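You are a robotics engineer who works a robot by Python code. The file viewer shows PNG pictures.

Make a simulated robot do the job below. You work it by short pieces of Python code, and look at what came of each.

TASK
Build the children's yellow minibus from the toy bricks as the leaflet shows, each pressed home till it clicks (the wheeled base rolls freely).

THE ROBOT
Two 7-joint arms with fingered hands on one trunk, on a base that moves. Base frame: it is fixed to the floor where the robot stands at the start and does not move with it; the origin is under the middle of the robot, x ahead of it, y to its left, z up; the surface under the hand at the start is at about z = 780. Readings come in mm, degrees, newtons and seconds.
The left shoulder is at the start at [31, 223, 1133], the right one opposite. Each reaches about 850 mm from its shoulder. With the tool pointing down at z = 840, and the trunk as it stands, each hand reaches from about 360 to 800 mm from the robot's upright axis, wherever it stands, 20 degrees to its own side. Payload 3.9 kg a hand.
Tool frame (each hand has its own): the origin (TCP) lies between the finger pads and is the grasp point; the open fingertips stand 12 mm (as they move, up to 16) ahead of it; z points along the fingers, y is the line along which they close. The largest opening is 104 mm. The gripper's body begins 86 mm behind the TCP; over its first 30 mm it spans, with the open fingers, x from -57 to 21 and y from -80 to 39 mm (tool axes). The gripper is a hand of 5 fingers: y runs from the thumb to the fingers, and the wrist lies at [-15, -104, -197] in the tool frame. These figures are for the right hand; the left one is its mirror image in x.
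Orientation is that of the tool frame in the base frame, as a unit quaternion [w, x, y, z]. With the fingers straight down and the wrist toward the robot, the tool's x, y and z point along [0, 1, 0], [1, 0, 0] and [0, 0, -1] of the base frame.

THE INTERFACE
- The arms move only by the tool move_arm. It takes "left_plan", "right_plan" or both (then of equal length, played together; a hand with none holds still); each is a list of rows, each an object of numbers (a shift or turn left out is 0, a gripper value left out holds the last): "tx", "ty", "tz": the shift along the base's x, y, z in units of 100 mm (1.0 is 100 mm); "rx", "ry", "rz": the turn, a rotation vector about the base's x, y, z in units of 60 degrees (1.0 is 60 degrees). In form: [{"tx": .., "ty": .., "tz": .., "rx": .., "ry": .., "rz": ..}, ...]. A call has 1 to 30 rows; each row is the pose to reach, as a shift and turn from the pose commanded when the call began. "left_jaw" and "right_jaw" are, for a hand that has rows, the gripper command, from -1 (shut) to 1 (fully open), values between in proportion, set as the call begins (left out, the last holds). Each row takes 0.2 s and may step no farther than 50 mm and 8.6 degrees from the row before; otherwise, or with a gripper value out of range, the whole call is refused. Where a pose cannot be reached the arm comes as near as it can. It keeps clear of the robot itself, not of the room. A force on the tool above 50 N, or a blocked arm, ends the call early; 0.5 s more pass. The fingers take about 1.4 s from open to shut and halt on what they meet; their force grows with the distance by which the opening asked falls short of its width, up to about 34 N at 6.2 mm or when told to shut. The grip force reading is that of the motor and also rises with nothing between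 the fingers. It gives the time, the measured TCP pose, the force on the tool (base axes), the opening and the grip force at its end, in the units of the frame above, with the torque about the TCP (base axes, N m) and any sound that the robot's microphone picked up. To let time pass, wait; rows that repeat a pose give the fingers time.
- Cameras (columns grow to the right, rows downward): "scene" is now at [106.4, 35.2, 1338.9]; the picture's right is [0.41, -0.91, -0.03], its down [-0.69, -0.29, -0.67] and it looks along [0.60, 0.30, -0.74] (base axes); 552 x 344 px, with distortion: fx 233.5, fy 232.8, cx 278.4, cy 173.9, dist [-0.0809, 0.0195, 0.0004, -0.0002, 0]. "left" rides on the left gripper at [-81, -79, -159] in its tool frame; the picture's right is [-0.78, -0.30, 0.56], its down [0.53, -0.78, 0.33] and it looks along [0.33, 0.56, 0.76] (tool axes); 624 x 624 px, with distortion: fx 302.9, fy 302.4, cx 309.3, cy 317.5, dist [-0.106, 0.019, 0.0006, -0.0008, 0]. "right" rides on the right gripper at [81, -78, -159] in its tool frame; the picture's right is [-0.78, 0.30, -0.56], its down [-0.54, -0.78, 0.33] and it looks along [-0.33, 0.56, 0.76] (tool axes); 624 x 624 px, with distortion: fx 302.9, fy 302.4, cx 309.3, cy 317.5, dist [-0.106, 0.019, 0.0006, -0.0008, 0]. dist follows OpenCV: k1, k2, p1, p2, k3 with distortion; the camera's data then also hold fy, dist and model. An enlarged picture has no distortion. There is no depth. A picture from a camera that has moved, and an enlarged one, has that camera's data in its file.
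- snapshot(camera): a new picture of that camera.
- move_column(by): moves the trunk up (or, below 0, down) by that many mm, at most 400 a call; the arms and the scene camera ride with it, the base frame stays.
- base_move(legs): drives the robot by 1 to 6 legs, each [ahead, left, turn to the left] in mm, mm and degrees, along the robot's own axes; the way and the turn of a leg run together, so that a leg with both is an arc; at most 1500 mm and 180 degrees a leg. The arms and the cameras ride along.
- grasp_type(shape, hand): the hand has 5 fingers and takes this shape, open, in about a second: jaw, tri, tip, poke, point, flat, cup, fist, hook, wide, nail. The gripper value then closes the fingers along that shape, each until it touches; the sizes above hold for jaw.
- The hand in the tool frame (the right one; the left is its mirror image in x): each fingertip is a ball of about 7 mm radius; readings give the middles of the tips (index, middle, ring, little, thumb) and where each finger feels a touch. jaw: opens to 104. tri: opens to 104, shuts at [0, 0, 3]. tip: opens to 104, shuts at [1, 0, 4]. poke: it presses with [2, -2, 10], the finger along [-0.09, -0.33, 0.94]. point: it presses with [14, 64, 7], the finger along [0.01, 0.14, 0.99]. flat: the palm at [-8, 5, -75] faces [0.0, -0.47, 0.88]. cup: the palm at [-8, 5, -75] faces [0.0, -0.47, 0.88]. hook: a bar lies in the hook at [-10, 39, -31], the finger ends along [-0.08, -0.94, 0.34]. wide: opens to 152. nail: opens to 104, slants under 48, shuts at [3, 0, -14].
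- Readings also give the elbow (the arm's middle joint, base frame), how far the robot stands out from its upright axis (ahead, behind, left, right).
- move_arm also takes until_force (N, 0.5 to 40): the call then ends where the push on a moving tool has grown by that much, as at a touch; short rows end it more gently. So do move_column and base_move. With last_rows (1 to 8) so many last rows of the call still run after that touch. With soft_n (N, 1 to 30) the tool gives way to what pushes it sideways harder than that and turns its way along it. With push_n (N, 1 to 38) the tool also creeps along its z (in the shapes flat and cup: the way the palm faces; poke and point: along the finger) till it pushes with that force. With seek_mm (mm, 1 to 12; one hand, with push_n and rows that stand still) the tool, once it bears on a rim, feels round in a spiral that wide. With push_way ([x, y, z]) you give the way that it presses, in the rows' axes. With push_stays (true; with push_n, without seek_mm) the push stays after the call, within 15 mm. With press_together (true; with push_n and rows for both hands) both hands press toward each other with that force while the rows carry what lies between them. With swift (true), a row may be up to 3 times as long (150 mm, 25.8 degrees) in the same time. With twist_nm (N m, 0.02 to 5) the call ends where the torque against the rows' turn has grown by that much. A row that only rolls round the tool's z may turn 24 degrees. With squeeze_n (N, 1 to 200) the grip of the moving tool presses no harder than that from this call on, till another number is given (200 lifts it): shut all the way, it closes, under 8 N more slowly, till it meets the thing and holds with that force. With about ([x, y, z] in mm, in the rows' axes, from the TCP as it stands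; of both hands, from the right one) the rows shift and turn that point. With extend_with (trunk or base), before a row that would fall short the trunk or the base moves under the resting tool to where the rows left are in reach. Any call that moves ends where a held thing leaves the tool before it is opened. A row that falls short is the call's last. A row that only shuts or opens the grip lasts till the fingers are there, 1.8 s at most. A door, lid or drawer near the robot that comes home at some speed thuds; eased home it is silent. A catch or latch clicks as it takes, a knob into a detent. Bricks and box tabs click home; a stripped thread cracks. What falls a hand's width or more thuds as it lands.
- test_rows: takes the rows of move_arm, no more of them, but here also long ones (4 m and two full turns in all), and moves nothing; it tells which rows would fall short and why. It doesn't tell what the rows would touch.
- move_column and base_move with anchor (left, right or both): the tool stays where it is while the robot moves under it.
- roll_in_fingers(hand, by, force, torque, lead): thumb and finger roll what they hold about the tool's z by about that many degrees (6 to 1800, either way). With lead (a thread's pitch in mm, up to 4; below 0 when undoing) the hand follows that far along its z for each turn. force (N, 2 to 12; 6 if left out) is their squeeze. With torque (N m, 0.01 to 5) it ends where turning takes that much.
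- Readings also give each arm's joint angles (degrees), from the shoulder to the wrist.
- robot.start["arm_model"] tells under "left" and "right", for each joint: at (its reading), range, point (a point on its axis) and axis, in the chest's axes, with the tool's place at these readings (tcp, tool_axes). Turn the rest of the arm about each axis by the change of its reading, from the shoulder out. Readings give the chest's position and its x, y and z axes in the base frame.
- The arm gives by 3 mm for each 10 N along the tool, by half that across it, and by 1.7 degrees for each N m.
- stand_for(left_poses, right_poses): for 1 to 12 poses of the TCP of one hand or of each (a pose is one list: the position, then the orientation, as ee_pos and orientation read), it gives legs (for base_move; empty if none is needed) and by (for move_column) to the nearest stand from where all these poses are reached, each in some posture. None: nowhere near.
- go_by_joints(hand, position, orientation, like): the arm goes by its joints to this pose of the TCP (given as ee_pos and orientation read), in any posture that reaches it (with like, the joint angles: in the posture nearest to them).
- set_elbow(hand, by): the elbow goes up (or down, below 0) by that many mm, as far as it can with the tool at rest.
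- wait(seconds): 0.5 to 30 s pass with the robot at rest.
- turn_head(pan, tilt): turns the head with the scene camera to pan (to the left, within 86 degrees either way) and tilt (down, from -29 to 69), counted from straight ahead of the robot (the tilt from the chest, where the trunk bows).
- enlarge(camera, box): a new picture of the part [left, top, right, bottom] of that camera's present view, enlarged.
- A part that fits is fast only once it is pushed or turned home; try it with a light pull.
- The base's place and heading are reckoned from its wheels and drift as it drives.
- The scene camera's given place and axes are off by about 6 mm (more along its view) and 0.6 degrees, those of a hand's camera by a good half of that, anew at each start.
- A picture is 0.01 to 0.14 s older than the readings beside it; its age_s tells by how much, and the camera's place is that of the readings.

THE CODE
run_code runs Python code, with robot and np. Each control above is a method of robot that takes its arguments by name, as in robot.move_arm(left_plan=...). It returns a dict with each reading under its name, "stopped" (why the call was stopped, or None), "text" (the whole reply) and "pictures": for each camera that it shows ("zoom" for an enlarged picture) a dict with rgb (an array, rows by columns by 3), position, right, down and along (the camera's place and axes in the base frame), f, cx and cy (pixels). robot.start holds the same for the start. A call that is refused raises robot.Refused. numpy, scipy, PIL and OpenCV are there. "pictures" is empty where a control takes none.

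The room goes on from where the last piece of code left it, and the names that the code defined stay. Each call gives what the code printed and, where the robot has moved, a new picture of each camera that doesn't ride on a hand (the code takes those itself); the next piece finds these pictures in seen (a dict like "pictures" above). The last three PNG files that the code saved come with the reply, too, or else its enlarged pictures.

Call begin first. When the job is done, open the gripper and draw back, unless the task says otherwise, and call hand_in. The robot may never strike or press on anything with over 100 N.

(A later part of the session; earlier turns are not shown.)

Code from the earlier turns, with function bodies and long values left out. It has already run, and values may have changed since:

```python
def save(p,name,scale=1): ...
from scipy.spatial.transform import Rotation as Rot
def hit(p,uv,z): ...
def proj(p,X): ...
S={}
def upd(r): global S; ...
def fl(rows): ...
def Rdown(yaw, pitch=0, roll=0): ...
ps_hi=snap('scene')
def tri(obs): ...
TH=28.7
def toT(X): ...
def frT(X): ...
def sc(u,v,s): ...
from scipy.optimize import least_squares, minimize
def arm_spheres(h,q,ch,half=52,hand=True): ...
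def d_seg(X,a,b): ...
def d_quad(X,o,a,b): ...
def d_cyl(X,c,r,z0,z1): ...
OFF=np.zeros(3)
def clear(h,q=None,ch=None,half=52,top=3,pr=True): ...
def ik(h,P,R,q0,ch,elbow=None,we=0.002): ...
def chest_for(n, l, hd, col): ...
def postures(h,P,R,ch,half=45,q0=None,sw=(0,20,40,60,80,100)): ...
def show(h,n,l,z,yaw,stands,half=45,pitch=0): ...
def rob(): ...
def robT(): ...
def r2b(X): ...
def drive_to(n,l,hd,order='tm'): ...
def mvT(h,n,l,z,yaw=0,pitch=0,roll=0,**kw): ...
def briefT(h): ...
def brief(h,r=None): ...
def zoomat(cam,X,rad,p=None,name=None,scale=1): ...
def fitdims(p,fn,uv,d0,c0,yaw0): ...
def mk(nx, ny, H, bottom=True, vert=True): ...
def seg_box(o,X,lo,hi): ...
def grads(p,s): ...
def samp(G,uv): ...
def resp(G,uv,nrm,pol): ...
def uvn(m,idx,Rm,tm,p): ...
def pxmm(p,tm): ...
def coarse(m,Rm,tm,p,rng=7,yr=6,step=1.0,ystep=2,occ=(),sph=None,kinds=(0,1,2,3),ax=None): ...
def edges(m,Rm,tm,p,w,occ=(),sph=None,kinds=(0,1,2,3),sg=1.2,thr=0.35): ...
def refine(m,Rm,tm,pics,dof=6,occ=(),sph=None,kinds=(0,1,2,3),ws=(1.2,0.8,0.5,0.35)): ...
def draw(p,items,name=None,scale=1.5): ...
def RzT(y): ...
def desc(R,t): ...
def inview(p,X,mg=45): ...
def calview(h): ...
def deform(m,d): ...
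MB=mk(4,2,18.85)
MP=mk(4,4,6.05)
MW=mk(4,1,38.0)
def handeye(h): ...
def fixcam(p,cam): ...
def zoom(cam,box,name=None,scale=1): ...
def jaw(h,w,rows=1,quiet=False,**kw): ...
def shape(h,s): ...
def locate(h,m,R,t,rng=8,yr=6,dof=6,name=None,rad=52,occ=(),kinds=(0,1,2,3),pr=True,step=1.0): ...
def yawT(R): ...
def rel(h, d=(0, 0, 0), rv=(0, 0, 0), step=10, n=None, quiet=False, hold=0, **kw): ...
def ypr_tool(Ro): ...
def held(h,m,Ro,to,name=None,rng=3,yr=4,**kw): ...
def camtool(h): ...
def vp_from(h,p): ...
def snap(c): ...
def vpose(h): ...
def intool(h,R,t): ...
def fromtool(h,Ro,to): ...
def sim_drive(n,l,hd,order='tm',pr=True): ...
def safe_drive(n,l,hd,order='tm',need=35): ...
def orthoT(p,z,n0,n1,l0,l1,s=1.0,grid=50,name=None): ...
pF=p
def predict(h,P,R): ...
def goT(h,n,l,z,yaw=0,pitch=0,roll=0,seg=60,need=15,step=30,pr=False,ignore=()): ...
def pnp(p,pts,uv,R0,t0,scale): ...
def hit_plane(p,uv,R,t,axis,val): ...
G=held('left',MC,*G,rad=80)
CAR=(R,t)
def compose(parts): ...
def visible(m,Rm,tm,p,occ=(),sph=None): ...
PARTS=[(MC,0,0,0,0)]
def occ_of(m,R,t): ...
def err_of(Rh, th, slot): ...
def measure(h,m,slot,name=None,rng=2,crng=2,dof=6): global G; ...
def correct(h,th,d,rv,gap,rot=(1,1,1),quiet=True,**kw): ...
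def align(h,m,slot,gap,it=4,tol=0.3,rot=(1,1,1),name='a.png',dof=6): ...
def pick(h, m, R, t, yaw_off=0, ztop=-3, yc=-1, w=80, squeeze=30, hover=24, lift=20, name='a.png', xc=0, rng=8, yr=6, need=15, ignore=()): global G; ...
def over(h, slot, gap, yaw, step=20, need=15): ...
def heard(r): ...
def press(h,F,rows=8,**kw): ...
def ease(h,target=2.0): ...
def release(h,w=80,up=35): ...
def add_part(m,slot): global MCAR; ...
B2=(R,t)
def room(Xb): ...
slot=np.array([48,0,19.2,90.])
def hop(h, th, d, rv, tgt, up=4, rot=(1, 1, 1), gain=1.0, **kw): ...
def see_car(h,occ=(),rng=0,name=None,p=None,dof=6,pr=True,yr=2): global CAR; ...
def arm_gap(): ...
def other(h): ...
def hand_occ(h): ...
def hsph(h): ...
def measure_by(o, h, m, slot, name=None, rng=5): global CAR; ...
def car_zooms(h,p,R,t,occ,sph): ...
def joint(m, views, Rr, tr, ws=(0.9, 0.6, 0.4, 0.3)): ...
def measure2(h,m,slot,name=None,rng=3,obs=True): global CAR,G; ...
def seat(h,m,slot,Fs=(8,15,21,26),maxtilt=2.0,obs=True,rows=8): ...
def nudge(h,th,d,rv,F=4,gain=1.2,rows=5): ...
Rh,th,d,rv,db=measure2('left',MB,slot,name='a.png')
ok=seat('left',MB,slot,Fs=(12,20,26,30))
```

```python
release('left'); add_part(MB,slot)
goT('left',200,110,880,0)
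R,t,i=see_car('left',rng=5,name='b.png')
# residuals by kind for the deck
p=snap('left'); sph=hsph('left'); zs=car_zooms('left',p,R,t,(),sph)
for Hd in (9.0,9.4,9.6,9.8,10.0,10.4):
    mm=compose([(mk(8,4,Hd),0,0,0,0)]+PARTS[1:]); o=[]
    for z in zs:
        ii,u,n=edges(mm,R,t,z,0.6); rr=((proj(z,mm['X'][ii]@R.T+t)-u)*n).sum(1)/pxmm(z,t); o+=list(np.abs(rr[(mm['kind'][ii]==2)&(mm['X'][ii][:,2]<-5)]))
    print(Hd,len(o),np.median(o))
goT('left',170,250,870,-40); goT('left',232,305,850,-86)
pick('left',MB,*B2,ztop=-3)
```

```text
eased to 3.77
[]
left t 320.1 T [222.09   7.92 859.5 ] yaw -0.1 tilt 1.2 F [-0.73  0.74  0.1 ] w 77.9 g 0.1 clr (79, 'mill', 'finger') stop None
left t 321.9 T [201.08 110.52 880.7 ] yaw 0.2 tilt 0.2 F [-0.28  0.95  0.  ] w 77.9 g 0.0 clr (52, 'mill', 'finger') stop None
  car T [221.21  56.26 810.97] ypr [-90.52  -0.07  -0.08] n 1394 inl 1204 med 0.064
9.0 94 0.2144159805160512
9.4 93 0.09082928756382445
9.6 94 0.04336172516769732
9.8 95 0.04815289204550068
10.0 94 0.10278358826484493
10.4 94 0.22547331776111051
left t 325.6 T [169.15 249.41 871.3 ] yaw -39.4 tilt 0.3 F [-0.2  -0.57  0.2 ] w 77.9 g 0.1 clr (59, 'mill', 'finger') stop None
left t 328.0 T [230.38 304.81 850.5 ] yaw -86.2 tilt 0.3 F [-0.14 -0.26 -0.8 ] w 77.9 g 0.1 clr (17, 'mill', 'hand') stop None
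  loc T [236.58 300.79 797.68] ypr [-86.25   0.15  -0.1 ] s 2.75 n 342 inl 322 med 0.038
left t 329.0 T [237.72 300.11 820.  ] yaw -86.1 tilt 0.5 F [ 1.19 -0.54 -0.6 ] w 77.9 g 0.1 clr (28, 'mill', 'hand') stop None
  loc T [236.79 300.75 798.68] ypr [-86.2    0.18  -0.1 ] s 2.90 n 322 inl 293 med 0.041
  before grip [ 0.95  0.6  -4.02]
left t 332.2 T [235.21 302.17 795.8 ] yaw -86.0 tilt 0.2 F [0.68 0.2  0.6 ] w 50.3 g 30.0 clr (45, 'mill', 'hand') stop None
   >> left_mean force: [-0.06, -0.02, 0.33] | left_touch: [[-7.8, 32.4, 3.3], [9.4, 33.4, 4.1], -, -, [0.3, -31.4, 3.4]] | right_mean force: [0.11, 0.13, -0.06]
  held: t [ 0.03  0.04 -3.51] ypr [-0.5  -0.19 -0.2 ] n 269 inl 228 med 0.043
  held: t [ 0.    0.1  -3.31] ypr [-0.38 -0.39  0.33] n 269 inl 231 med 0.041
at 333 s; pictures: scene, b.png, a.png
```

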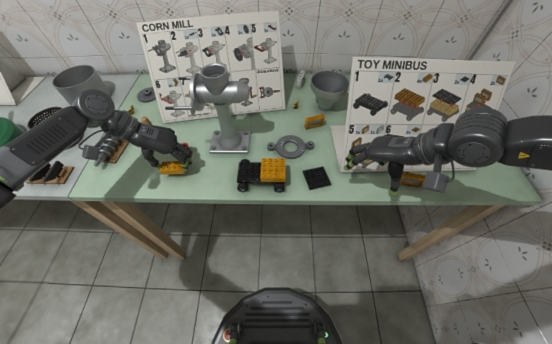

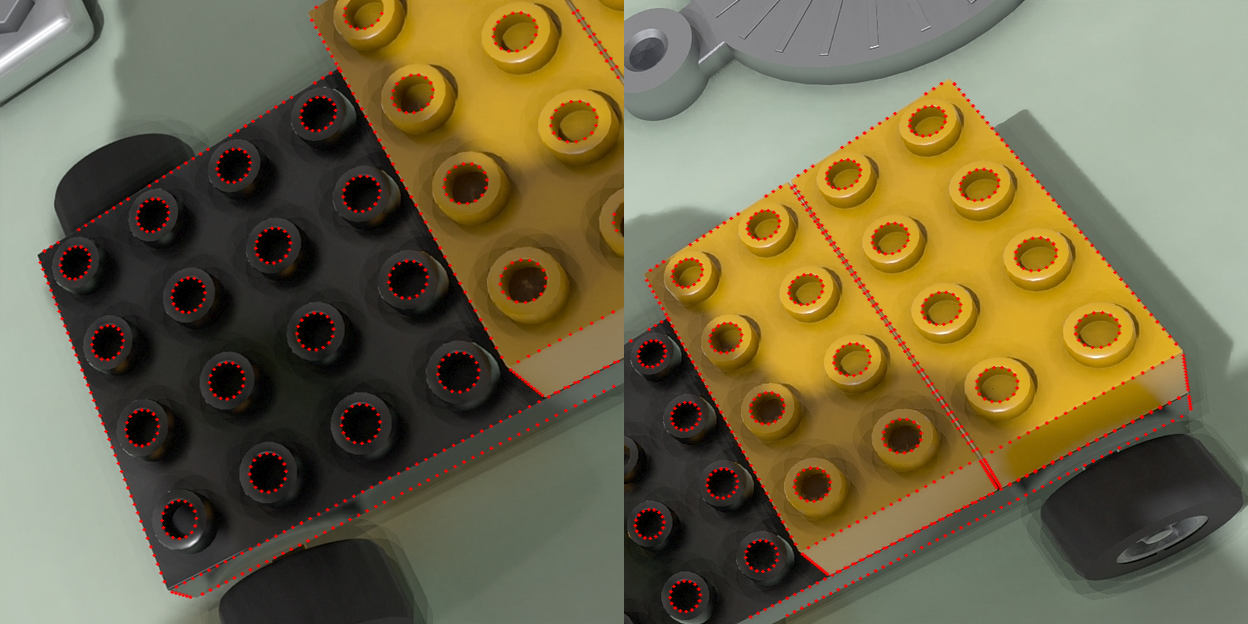

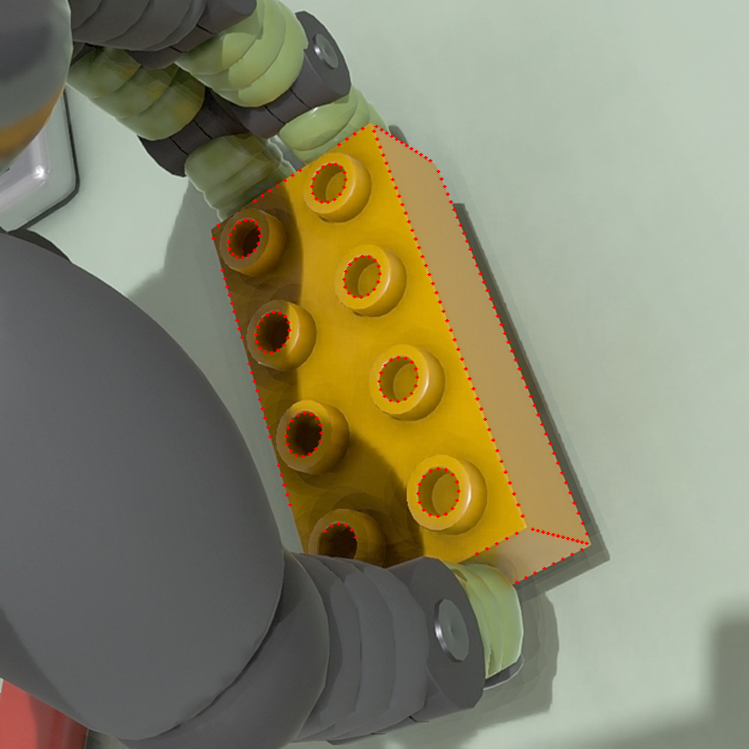

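```python
MC=mk(8,4,9.65); PARTS[0]=(MC,0,0,0,0); MCAR=compose(PARTS)
def caught(d,rv,db): return d[2]<3.8 and np.abs(db[:2]).max()<0.45 and abs(rv[2])<0.6
def lower_on(h,m,slot,away=(0,0),obs=False,first=True,rot=(1,1,1),hover=6.0,F=4):
    away=np.array(away,float)
    Rh,th,d,rv,db=measure2(h,m,slot,obs=obs,rng=5 if first else 3)
    if d[2]>14:
        hop(h,th,d,rv,[*(away*1.8),11],up=0.5,rot=rot,until_force=3); Rh,th,d,rv,db=measure2(h,m,slot,obs=obs)
    for k in range(5):
        hop(h,th,d,rv,[*(away*0.3),hover],up=3,gain=0.85,rot=rot,until_force=3); Rh,th,d,rv,db=measure2(h,m,slot,obs=obs)
        if np.abs(db[:2]-away*0.2).max()<0.55 and abs(rv[2])<0.9: break
    else:
        measure2(h,m,slot,obs=obs,name='a.png'); return False
    rel(h,(0,0,-d[2]-1),step=1,until_force=3,quiet=True)
    for k in range(3):
        Rh,th,d,rv,db=measure2(h,m,slot,obs=obs,name='a.png')
        if caught(d,rv,db): return True
        if np.abs(db[:2]).max()>1.6 or d[2]>5.5: return False
        nudge(h,th,db,rv,F=F)
    Rh,th,d,rv,db=measure2(h,m,slot,obs=obs,name='a.png'); return caught(d,rv,db)
slot=np.array([-16,0,19.2,90.])
goT('left',185,290,850,-70,step=20); goT('left',180,160,880,-10,step=25)
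over('left',slot+[-2.5,0,0,0],30,0)
print(lower_on('left',MB,slot,away=(-1,0)))
```

```text
left t 334.9 T [184.   289.85 848.7 ] yaw -70.3 tilt 0.4 F [-0.49  0.15 -0.3 ] w 50.0 g 29.8 clr (52, 'mill', 'hand') stop None
   >> left_touch: [[-9.1, 31.3, 4.2], [7.8, 33.1, 3.9], -, -, [0.4, -30.3, 2.3]]
left t 338.3 T [179.7  158.93 879.1 ] yaw -10.0 tilt 0.1 F [-0.12  0.41  0.7 ] w 50.1 g 29.7 clr (52, 'mill', 'finger') stop None
   >> left_touch: [[-8.3, 33.6, 4.0], [10.0, 31.6, 4.5], -, -, [-0.3, -30.7, 3.0]]
left t 340.6 T [221.16  75.35 857.1 ] yaw -0.3 tilt 0.3 F [-0.07  0.49  0.4 ] w 49.7 g 30.0 clr (52, 'mill', 'finger') stop None
   >> left_touch: [[-8.5, 32.4, 3.6], [9.1, 32.8, 3.8], -, -, [0.0, -31.3, 3.3]]
  err bottom xy [-5.16  0.78] gap 29.83 rot [-0.03 -0.56 -0.1 ] | [[[253, 266], [1178, 1271]]] | car T [219.45  55.16 810.93] ypr [-90.39   0.19  -0.12] | G [ 0.33  0.03 -3.61]
  err bottom xy [-2.16 -1.29] gap 11.14 rot [-0.28  0.36 -1.1 ] | [[[205, 228], [830, 974]]] | car T [221.    55.79 810.34] ypr [-90.59   0.09  -0.03] | G [ 0.49  0.02 -3.67]
  err bottom xy [-0.63  0.83] gap 6.76 rot [0.25 0.02 1.07] | [[[178, 194], [882, 995]]] | car T [220.8   55.76 811.06] ypr [-90.47  -0.15  -0.06] | G [-0.02 -0.02 -3.6 ]
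  err bottom xy [-0.21 -0.72] gap 5.91 rot [-0.39  0.1   0.15] | [[[178, 196], [877, 1000]]] | car T [221.31  55.91 810.37] ypr [-90.62  -0.1    0.02] | G [-0.04 -0.05 -3.64]
  err bottom xy [-0.72  0.09] gap 5.71 rot [0.12 0.2  0.1 ] | [[[184, 193], [847, 973]]] | car T [221.44  55.03 810.75] ypr [-90.54  -0.18  -0.04] | G [-0.01 -0.02 -3.58]
left t 348.7 T [221.5  71.4 831.8] yaw -0.0 tilt 0.4 F [-0.29  0.5   0.3 ] w 49.2 g 29.1 clr (63, 'mill', 'finger') stop stopped in row 5 (left hand): the force on the tool changed by as much as was asked; the commanded pose now lies on the row's line, as far along as the tool got
   >> left_touch: [[-9.6, 31.0, 4.0], [8.8, 32.7, 3.6], -, -, [-0.1, -31.0, 3.3]]
  err bottom xy [-0.98  0.33] gap 4.26 rot [ 0.02 -0.11  0.11] | [[[182, 192], [841, 974]]] | car T [220.65  53.3  811.14] ypr [-90.58  -0.09  -0.  ] | G [ 0.05 -0.   -3.62]
  nudge F [-0.17  0.32  3.4 ] None []
  err bottom xy [-0.96  0.31] gap 4.23 rot [-0.09 -0.09  0.09] | [[[183, 193], [860, 1009]]] | car T [221.86  53.86 810.54] ypr [-90.53  -0.06  -0.03] | G [ 0.03  0.03 -3.82]
  nudge F [ 0.66 -0.25  4.  ] None []
  err bottom xy [-0.1  -0.09] gap 3.66 rot [0.11 0.33 0.06] | [[[202, 219], [769, 900]]] | car T [220.71  52.2  811.72] ypr [-90.53  -0.11   0.04] | G [-0.23 -0.04 -3.82]
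True
at 352 s; pictures: scene, a.png
```

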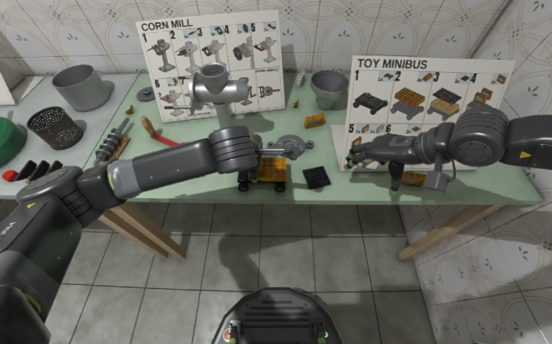

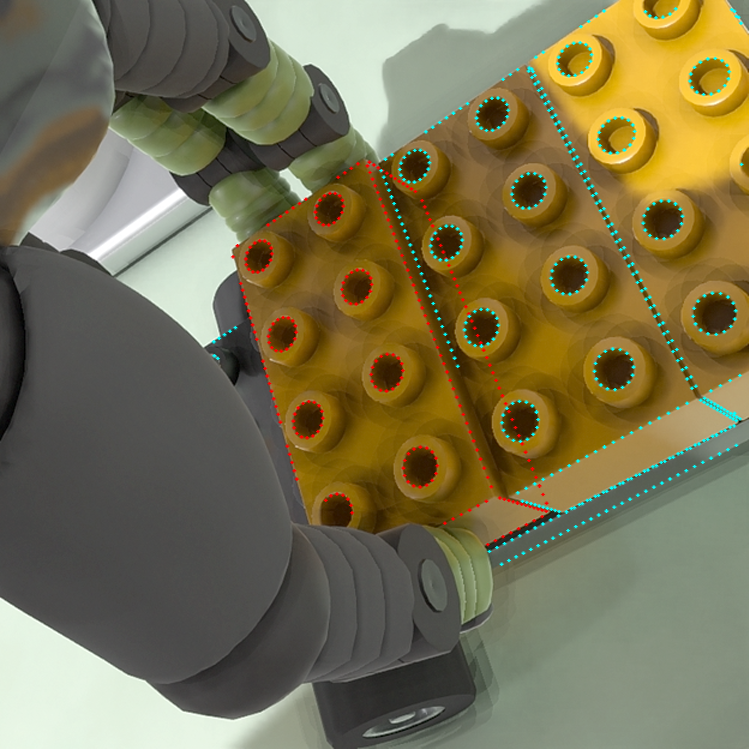

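```python
ok=seat('left',MB,slot,Fs=(12,24,28,31),obs=False); print(ok)
if ok:
    release('left'); add_part(MB,slot); see_car('left',rng=5,name='b.png')
```

```text
press 12 F [-0.71  0.07 10.28] tq [-0.    0.08  0.05] stop None []
  err bottom xy [-0.01 -0.13] gap 3.35 rot [0.2  0.19 0.02] | [[[208, 219], [768, 901]]] | car T [221.82  51.89 810.15] ypr [-90.4   -0.09  -0.08] | G [-0.34 -0.16 -4.49]
  press 24 F [-1.38 -0.03 20.3 ] tq [-0.    0.14  0.11] stop None []
  err bottom xy [-0.57  0.56] gap -0.47 rot [ 0.69  0.47 -0.2 ] | [[[202, 211], [872, 974]]] | car T [220.23  50.75 811.7 ] ypr [-90.49  -0.04  -0.18] | G [ 0.12 -0.03 -4.61]
  press 28 F [-1.76  0.07 26.47] tq [0.01 0.08 0.06] stop None ['heard: click']
  err bottom xy [-0.57  0.57] gap -0.75 rot [ 0.35  0.43 -0.21] | [[[195, 209], [866, 976]]] | car T [221.03  50.18 811.03] ypr [-90.46  -0.11   0.03] | G [ 0.13 -0.32 -5.57]
True
  eased to 3.34
[]
left t 362.9 T [221.29  69.35 857.8 ] yaw -0.5 tilt 0.5 F [-0.06  0.72  0.4 ] w 77.3 g 0.0 clr (51, 'mill', 'finger') stop None
  car T [220.3   54.17 811.45] ypr [-90.51   0.04  -0.05] n 1501 inl 1376 med 0.056
at 363 s; pictures: scene, a.png, b.png
```

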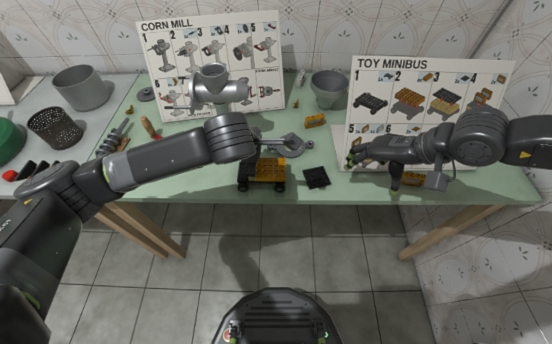

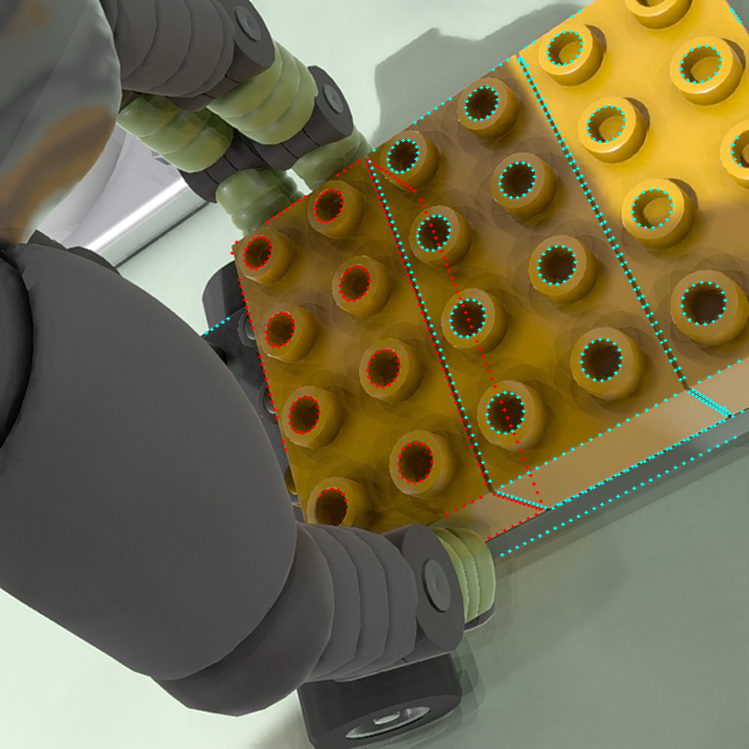

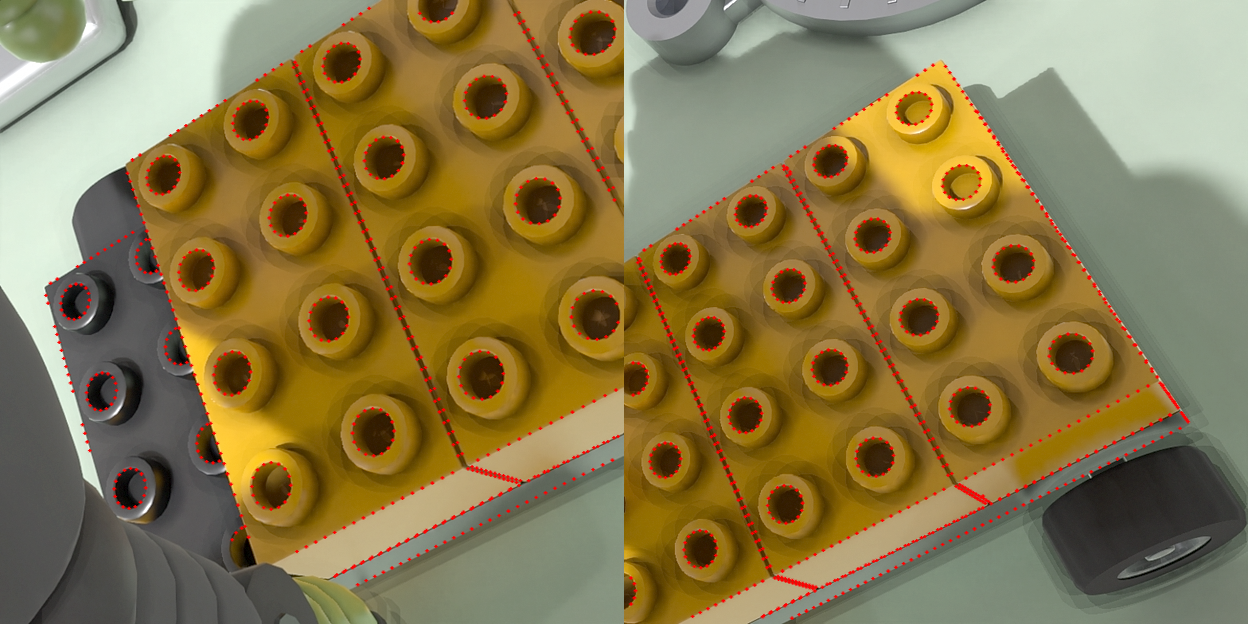

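```python
def to_fetch(stand=(0,-120,-40)):
    p,_=rob(); o=robT()
    ok=goT('left',175,120,930,0) and goT('left',190,210,1070,0)
    ok=ok and goT('right',140,-250,960,15) and goT('right',135,-280,1050,-10)
    if not ok: return False
    r=upd(robot.move_column(by=110)); brief('left'); brief('right')
    safe_drive(*stand); upd(robot.turn_head(pan=15,tilt=48)); return True
to_fetch()
goT('left',580,-260,1080,-40)
pG=snap('left'); save(pG,'a.png',1.5)
```

```text
left t 364.9 T [175.94 120.4  930.1 ] yaw -0.0 tilt 0.2 F [-0.27 -0.08  0.4 ] w 77.3 g 0.1 clr (57, 'mill', 'finger') stop None
left t 367.9 T [ 191.24  210.41 1069.6 ] yaw -0.1 tilt 0.2 F [-0.61  0.34 -0.1 ] w 77.3 g 0.1 clr (79, 'mill', 'finger') stop None
right t 370.2 T [ 140.52 -252.27  959.5 ] yaw 14.9 tilt 0.3 F [-0.58 -0.02  0.5 ] w 102.1 g 0.0 clr (109, 'leaf', 'finger') stop None
right t 372.6 T [ 131.7  -278.79 1051.4 ] yaw -10.1 tilt 0.2 F [ 0.22 -0.01  1.  ] w 102.1 g 0.1 clr (153, 'rwall', 'elbow') stop None
left t 374.6 T [ 189.36  209.27 1177.3 ] yaw -0.1 tilt 0.1 F [ 0.02 -0.58  0.7 ] w 77.3 g 0.0 clr (156, 'mill', 'finger') stop None
right t 374.6 T [ 132.82 -279.87 1159.7 ] yaw -10.1 tilt 0.1 F [ 0.35 -0.19  0.4 ] w 102.1 g 0.0 clr (157, 'rwall', 'elbow') stop None
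  sim {'left': (102, 'mill', 'elbow'), 'right': (74, 'rwall', 'finger')}
drive [[0.0, 0.0, -40.6], [270.6, 58.7, 0.0]] -> [  -3.69 -128.97  -41.6 ] stop None out [510.0, 321.0, 522.0, 603.0]
left t 383.9 T [ 579.75 -261.08 1080.4 ] yaw -40.0 tilt 0.4 F [-0.31 -1.2   0.1 ] w 77.3 g 0.1 clr (78, 'wall', 'finger') stop None
at 384 s; pictures: scene, a.png
```

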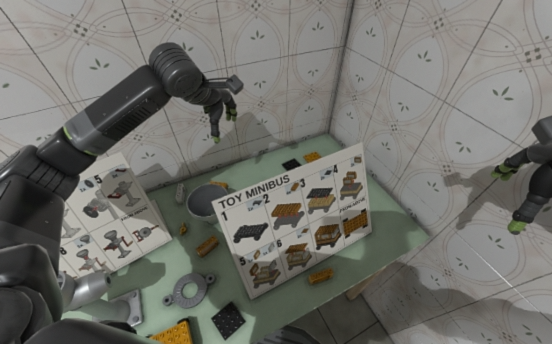

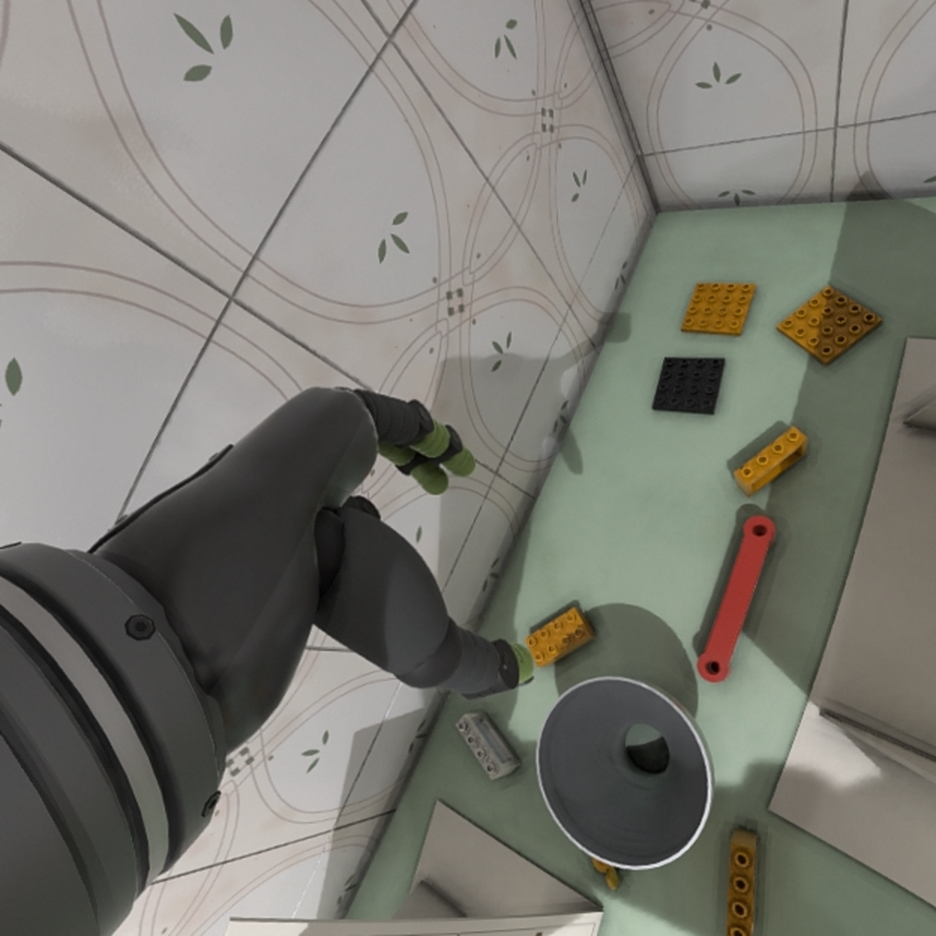

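```python
def loc_px(h,p,m,uv,z,yaws,name=None,rng=6):
    t0=hit(p,uv,z+4)-[0,0,4]; sph=hsph(h); zz=zoomat(h,t0-[0,0,m['H']/2],55,p); best=None
    for y in yaws:
        R,t,s=coarse(m,RzT(y),t0,zz,rng=rng,yr=6,ystep=3,sph=sph,step=1.5)
        if best is None or s>best[0]: best=(s,R,t)
    R,t,i=refine(m,best[1],best[2],[zz],sph=sph,ws=(1.6,1.2,0.8,0.5,0.35)); print(desc(R,t),i['inl'],i['n'])
    if name: draw(zz,[(m,R,t,(),sph)],name,1.0)
    return R,t
B4=loc_px('left',pG,MB,sc(553,633,1.5),799,range(30,90,12),'a.png')
WW=loc_px('left',pG,MW,sc(481,746,1.5),818,range(-30,40,12),'b.png')
W3=loc_px('left',pG,MW,sc(770,455,1.5),818,range(30,90,12))
K2=loc_px('left',pG,MP,sc(690,383,1.5),786,range(-12,13,12))
Y1=loc_px('left',pG,MP,sc(719,307,1.5),786,range(-12,13,12))
Y2=loc_px('left',pG,MP,sc(829,322,1.5),786,range(-50,-20,12))
rim=[sc(*x,1.5) for x in [(538,760),(560,698),(612,677),(670,697),(712,775),(695,840),(640,868),(565,835)]]
def f(x):
    X=toT(hit(pG,rim,x[2])); Y=toT(hit(pF,[sc(*u,1.5) for u in [(550,600),(607,660),(553,724),(590,617),(592,706)]],x[2]))
    return np.r_[np.linalg.norm(X[:,:2]-x[:2],axis=1)-x[3],np.linalg.norm(Y[:,:2]-x[:2],axis=1)-x[3]]
s=least_squares(f,[530,-150,890,60]); print('funnel',s.x,s.fun,'foot',toT(hit(pG,sc(647,748,1.5),782)))
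print('wall',toT(hit(pG,[sc(657,213,1.5),sc(535,497,1.5),sc(420,745,1.5),sc(345,915,1.5)],780)))
print('corn foot',toT(hit(pG,[sc(440,800,1.5),sc(602,912,1.5)],782)),'corn TR',toT(tri([(pG,sc(231,919,1.5)),(pF,sc(289,751,1.5)),(ps_hi,sc(601,301,2.5))])[0]))
print('leaf foot',toT(hit(pG,[sc(769,808,1.5),sc(906,338,1.5)],783)))
```

```text
T [ 643.89 -207.23  797.77] ypr [55.27 -0.25 -0.12] 290 329
T [664.43 -78.83 818.03] ypr [-18.65  -0.1    0.33] 239 270
T [ 517.72 -431.85  817.94] ypr [57.9  -0.05 -0.14] 250 275
T [ 618.47 -504.99  785.2 ] ypr [ 6.31 -0.14 -0.  ] 412 488
T [ 615.93 -602.78  785.52] ypr [ 0.41 -0.04  0.12] 472 497
T [ 508.17 -591.73  785.23] ypr [-33.99   0.09  -0.19] 433 504
funnel [ 531.39 -154.31  870.93   63.62] [-0.73  0.38  0.81  2.62  1.42  0.01 -0.7   1.19 -2.41 -1.39  0.37 -0.96 -0.63] foot [ 530.99 -156.97  782.  ]
wall [[ 734.96 -752.66  780.  ]
 [ 741.61 -336.82  780.  ]
 [ 748.83  -18.34  780.  ]
 [ 745.1   207.52  780.  ]]
corn foot [[695.5   12.54 782.  ]
 [509.54 -13.77 782.  ]] corn TR [ 665.17   19.52 1036.23]
leaf foot [[ 432.18 -165.9   783.  ]
 [ 443.04 -583.6   783.  ]]
at 384 s; pictures: a.png, b.png
```

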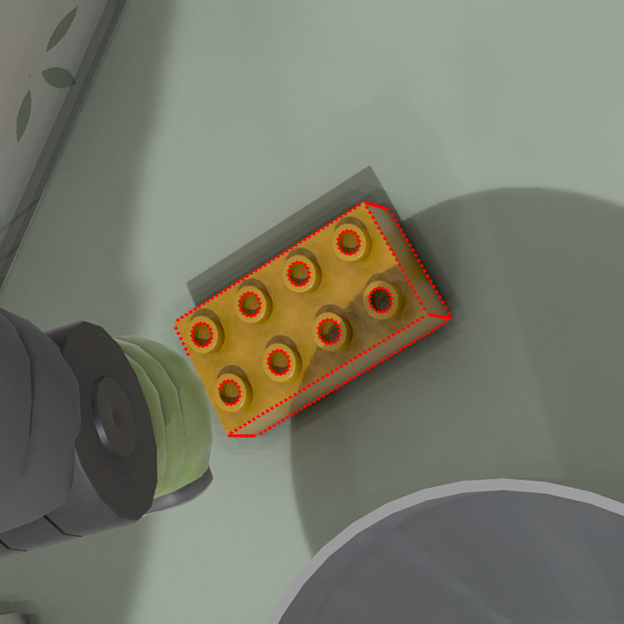

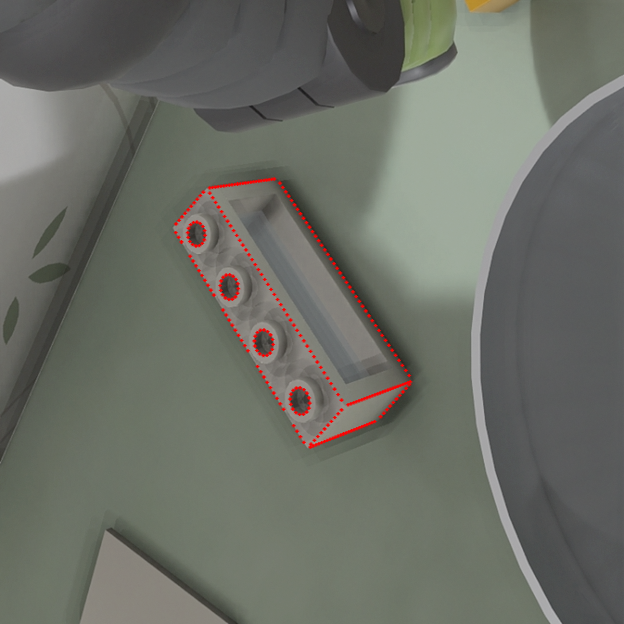

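```python
_room=room
def room(Xb):
    d=_room(Xb); X=toT(Xb)-OFF
    d['wall']=743+0.014*X[:,1]-X[:,0]
    d['funnel']=np.minimum.reduce([d_cyl(X,[531,-155],65,850,873),d_cyl(X,[531,-155],55,825,850),d_cyl(X,[531,-155],35,780,825)])
    d['corn']=d_quad(X,[510,-13,780],[438,417,780],[665,15,1045])-3
    return d
def hand_spheres(h,P,R,half=52):
    sx=1 if h=='right' else -1; k=half-30
    L=[([-15,-75,-168],42),([-15,-52,-143],42),([-5,-25,-110],32),([-28,-25,-110],32),([2,12,-85],22),([-36,12,-85],22),
       ([79,-79,-162],30),([50,-75,-160],18),([25,-72,-160],18),
       ([0,-25-0.2*k,-77],21),([0,-42-0.5*k,-54],16),([0,-37-k,3],9),([0,-42-0.8*k,-24],12)]
    for x in (9,-9): L+=[([x,37+k,3],8),([x,51+0.75*k,-20],10),([x,42+0.45*k,-49],11)]
    if S[h+'_shape']=='jaw':
        for x,dz in ((-28,-3),(-43,-20)): L+=[([x,37+k,3+dz],8),([x,51+0.75*k,-20+dz/2],10),([x,42+0.45*k,-49],11)]
    else:
        for x in (-26,-42): L+=[([x,-6,-58],10),([x,8,-42],11),([x,30,-52],12)]
    C=np.array([l[0] for l in L],float); C[:,0]*=sx
    return C@R.T+P,np.array([l[1] for l in L],float)
def opt(h,c,yaw,pitch,roll,half,chs=None):
    R=Rdown(yaw+TH,pitch,roll); P=frT(c); C,r=hand_spheres(h,P,R,half); wr=P+R@np.array([-15 if h=='right' else 15,-104.4,-197.3]); C=np.r_[C,[wr]]; r=np.r_[r,60]
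    o=sorted((round(float((d-r).min())),k,int((d-r).argmin())) for k,d in room(C).items())[:3]
    res=postures(h,P,R,chs or chest_for(0,-129,-41,0.6),half); b=max(res,key=lambda x:x[0]) if res else None
    print((yaw,pitch,roll),o,'|',[(x[1],x[0]) for x in res],b[2:] if b else None)
c=[644,-207,796]
for a in [(-35,0,0,23),(-35,-10,0,23),(-35,0,8,23),(-35,0,-8,23),(55,0,0,39),(-125,0,12,39),(-125,0,-12,39)]: opt('left',c,*a)
```

```text
(-35, 0, 0) [(6, 'funnel', 10), (36, 'wall', 24), (88, 'corn', 25)] | [(100, -13), (80, 6), (60, 6), (40, 6), (20, 6), (0, 6)] ([(6, 'funnel', 'thumb'), (36, 'wall', 'finger')], array([ 69.,  61., -93.,  90.,  44., -42.,  59.]), 474)
(-35, -10, 0) [(15, 'funnel', 10), (29, 'wall', 24), (98, 'redbar', 12)] | [(100, 9), (80, 15), (60, 15), (40, 15), (20, 15), (0, 15)] ([(15, 'funnel', 'thumb'), (29, 'wall', 'finger')], array([ 74.,  57., -96.,  83.,  62., -47.,  45.]), 500)
(-35, 0, 8) [(4, 'funnel', 10), (40, 'wall', 24), (91, 'redbar', 12)] | [(100, -7), (80, 4), (60, 4), (40, 4), (20, 4), (0, 4)] ([(4, 'funnel', 'thumb'), (40, 'wall', 'finger')], array([ 71.,  58., -96.,  92.,  37., -50.,  62.]), 468)
(-35, 0, -8) [(8, 'funnel', 10), (32, 'wall', 24), (62, 'corn', 25)] | [(100, -18), (80, 8), (60, 8), (40, 8), (20, 8), (0, 8)] ([(8, 'funnel', 'thumb'), (32, 'wall', 'finger')], array([ 66.,  63., -90.,  88.,  53., -34.,  54.]), 482)
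(55, 0, 0) [(7, 'funnel', 22), (45, 'wall', 6), (83, 'redbar', 12)] | [(100, 7), (80, 7), (60, 7), (40, 7), (20, 7), (0, 7)] ([(7, 'funnel', 'finger'), (45, 'wall', 'cam')], array([  64.,   35.,  -76.,   68.,   41., -102.,  128.]), 545)
(-125, 0, 12) [(-1, 'wall', 25), (17, 'funnel', 4), (48, 'corn', 6)] | [(100, -2), (80, 0), (60, 3), (40, 5), (20, 5), (0, 5)] ([(5, 'wall', 'wrist'), (17, 'funnel', 'hand')], array([  89.,   49., -128.,   59.,  161.,  -48., -117.]), 568)
(-125, 0, -12) [(-69, 'wall', 25), (50, 'funnel', 15), (75, 'redbar', 14)] | [] None
at 384 s; pictures: none, as the robot has not moved
```

```python
for a in [(55,0,-8,39),(55,0,8,39),(55,0,-12,39),(55,0,12,39)]:
    opt('left',c,*a)
    R=Rdown(a[0]+TH,a[1],a[2]); print('   path',[min(round(float((d-r).min())) for d in room(C).values()) for C,r in [hand_spheres('left',frT(c)+[0,0,dz],R,39) for dz in range(0,120,15)]])
```

```text
(55, 0, -8) [(-5, 'funnel', 5), (49, 'wall', 14), (80, 'redbar', 12)] | [(100, -5), (80, -5), (60, -5), (40, -5), (20, -5), (0, -5)] ([(-5, 'funnel', 'hand'), (49, 'wall', 'finger')], array([ 61.,  39., -75.,  76.,  36., -99., 135.]), 522)
   path [-5, 0, 1, 5, 14, 26, 40, 49]
(55, 0, 8) [(15, 'funnel', 22), (27, 'wall', 6), (85, 'redbar', 11)] | [(100, 15), (80, 15), (60, 15), (40, 15), (20, 15), (0, 15)] ([(15, 'funnel', 'finger'), (27, 'wall', 'cam')], array([  66.,   31.,  -77.,   58.,   44., -104.,  119.]), 571)
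   path [15, 15, 16, 20, 27, 27, 27, 27]
(55, 0, -12) [(-10, 'funnel', 5), (50, 'wall', 14), (79, 'redbar', 12)] | [(100, -10), (80, -10), (60, -10), (40, -10), (20, -10), (0, -10)] ([(-10, 'funnel', 'hand'), (50, 'wall', 'finger')], array([ 60.,  40., -75.,  79.,  33., -98., 139.]), 511)
   path [-10, -4, -4, 3, 10, 22, 36, 50]
(55, 0, 12) [(19, 'funnel', 23), (19, 'wall', 6), (85, 'redbar', 11)] | [(100, 19), (80, 19), (60, 19), (40, 19), (20, 19), (0, 19)] ([(19, 'funnel', 'finger'), (19, 'wall', 'cam')], array([  68.,   28.,  -77.,   52.,   45., -105.,  115.]), 585)
   path [19, 19, 19, 19, 19, 19, 19, 19]
at 384 s; pictures: none, as the robot has not moved
```

```python
def pick(h,m,R,t,yaw_off=0,ztop=-3,yc=-1,w=80,squeeze=30,hover=24,lift=20,name='a.png',xc=0,rng=8,yr=6,need=15,ignore=(),pitch=0,roll=0,grip=True):
    global G
    R,t,i,z=locate(h,m,R,t,rng=rng,yr=yr,name=name)
    if i['inl']<0.6*i['n'] or i['inl']<100: print('BAD FIT'); return False
    yw=yawT(R)+yaw_off; Rt=Rdown(yw+TH,pitch,roll); c=toT(t+[0,0,ztop-3.5]-Rt@[xc,yc,3.5]+[0,0,hover]) if False else None
    def tcp(t,Rt): return t+np.array([0,0,ztop-3.5])-Rt@[xc,yc,3.5]+np.array([0,0,0])
    # the middle of the fingertips lies (3.5-ztop) under the part's top face
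    c=toT(tcp(t,Rt)+[0,0,hover])
    if not goT(h,*c,yw,pitch,roll,step=15,need=need,ignore=ignore): return False
    R,t,i,z=locate(h,m,R,t,rng=4,yr=2,name=name)
    if i['inl']<0.6*i['n'] or i['inl']<100: print('BAD FIT'); return False
    P,Rn=vpose(h); Rt=Rdown(yawT(R)+yaw_off+TH,pitch,roll); d=toT(tcp(t,Rt)-P); rv=toT(Rot.from_matrix(Rt@Rn.T).as_rotvec(degrees=True))
    if np.linalg.norm(d[:2])>1.5: rel(h,(d[0],d[1],0),rv,quiet=True); d[:2]=0; rv*=0
    r=rel(h,d,rv,step=6,until_force=4,quiet=True)
    G=intool(h,R,t); print('  before grip',G[1])
    if r['stopped'] or not grip: return False
    jaw(h,0,squeeze_n=squeeze,rows=2)
    G=held(h,m,*G); rel(h,(0,0,lift),step=7,quiet=True); G=held(h,m,*G,name=name); return True
r=upd(robot.move_column(by=-70)); brief('left')
ok=goT('left',630,-230,980,10,0,0,pr=True) and goT('left',642,-209,930,55,0,7,pr=True) and goT('left',644,-207,880,55,0,7,need=10)
save(snap('left'),'a.png',1.3); zoom('scene',[130,110,310,250],'b.png',1.6); print(S['left_joint angles'])
```

```text
left t 385.3 T [ 580.11 -260.83 1009.5 ] yaw -40.0 tilt 0.2 F [ 0.06 -0.72  0.  ] w 77.3 g 0.0 clr (26, 'mill', 'upper') stop None
    [ 603.88 -246.36  994.  ] elb [ 460.23   62.23 1048.8 ] [(33, 'mill', 'upper'), (68, 'wall', 'finger')]
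    [ 630.41 -229.77  979.6 ] elb [ 458.16   34.3  1042.6 ] [(41, 'wall', 'finger'), (50, 'mill', 'upper')]
left t 387.9 T [ 630.41 -229.77  979.6 ] yaw 9.9 tilt 0.3 F [-0.03  0.36  0.2 ] w 77.3 g 0.0 clr (41, 'wall', 'finger') stop None
    [ 636.14 -220.13  957.3 ] elb [ 482.05   18.59 1103.3 ] [(41, 'wall', 'finger'), (82, 'mill', 'upper')]
    [ 641.39 -208.87  928.5 ] elb [ 483.04  -15.01 1139.6 ] [(33, 'wall', 'cam'), (69, 'funnel', 'thumb')]
left t 390.6 T [ 641.39 -208.87  928.5 ] yaw 54.9 tilt 7.1 F [-1.11  0.27 -0.5 ] w 77.3 g 0.0 clr (33, 'wall', 'cam') stop None
left t 391.6 T [ 644.62 -206.31  880.5 ] yaw 54.9 tilt 7.1 F [0.18 0.13 1.1 ] w 77.3 g 0.0 clr (30, 'wall', 'cam') stop None
[79.7, 36.6, -87.5, 67.1, 56.4, -108.8, 122.2]
at 392 s; pictures: scene, a.png, b.png
```

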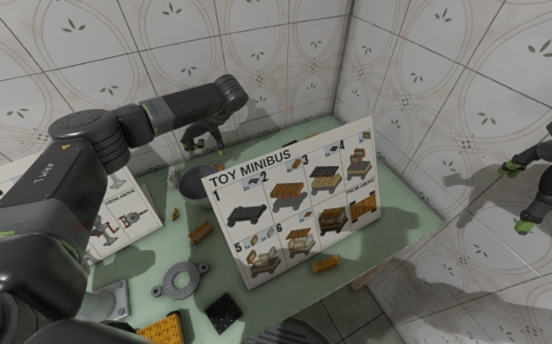

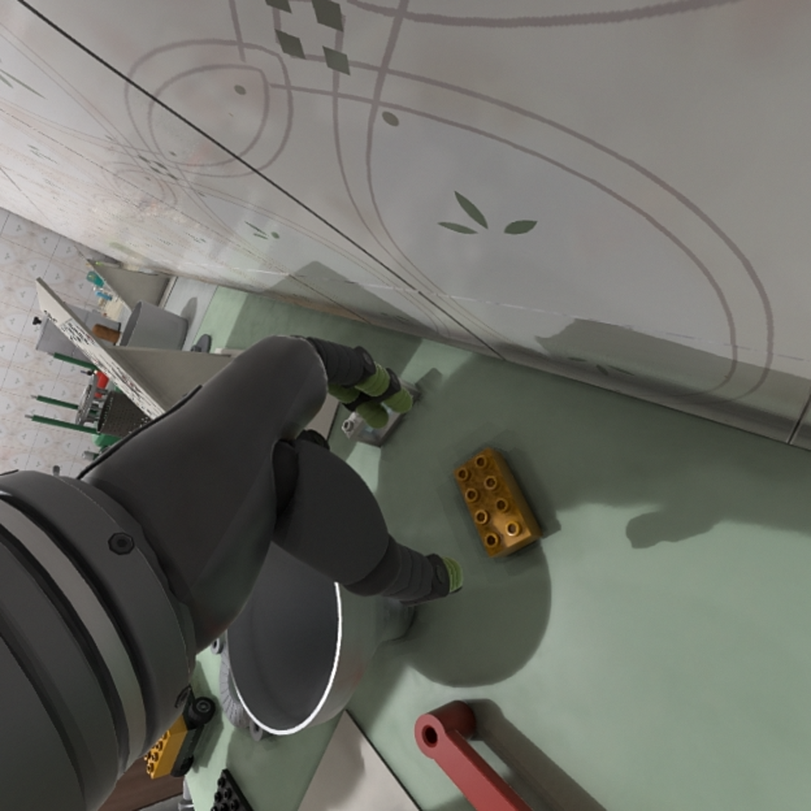

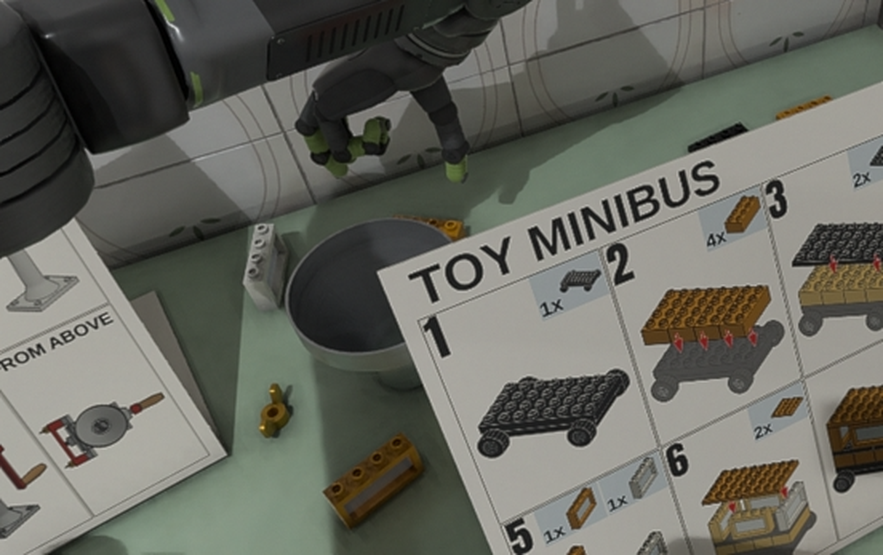

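```python
print(pick('left',MB,*B4,xc=2.5,ztop=-2.5,roll=7,need=10,lift=12))
zoom('scene',[130,110,310,250],'b.png',1.6);
```

```text
loc T [ 641.12 -207.06  798.87] ypr [55.3   0.06  0.27] s 2.84 n 346 inl 331 med 0.034
left t 394.4 T [ 644.02 -208.03  817.4 ] yaw 54.9 tilt 6.8 F [-0.17  0.32  0.2 ] w 77.3 g 0.1 clr (14, 'funnel', 'finger') stop None
  loc T [ 641.76 -206.41  797.7 ] ypr [55.27  0.02  0.13] s 2.67 n 297 inl 281 med 0.037
  before grip [ 3.91 -1.06 -2.72]
left t 397.5 T [ 645.48 -208.49  795.4 ] yaw 55.3 tilt 7.4 F [ 0.09 -0.05  1.2 ] w 50.7 g 29.9 clr (15, 'funnel', 'finger') stop None
   >> left_mean force: [-0.09, -0.09, 0.09] | left_touch: [[-7.9, 32.8, 4.2], [8.0, 33.4, 4.4], -, -, [0.2, -30.7, 2.9]] | right_mean force: [-0.12, -0.04, -0.25]
  held: t [ 4.06  0.58 -2.82] ypr [-0.56 -0.19 -7.56] n 249 inl 208 med 0.065
  held: t [ 3.88  0.46 -2.97] ypr [-0.45 -0.09 -7.4 ] n 252 inl 219 med 0.052
True
at 398 s; pictures: scene, a.png, b.png
```

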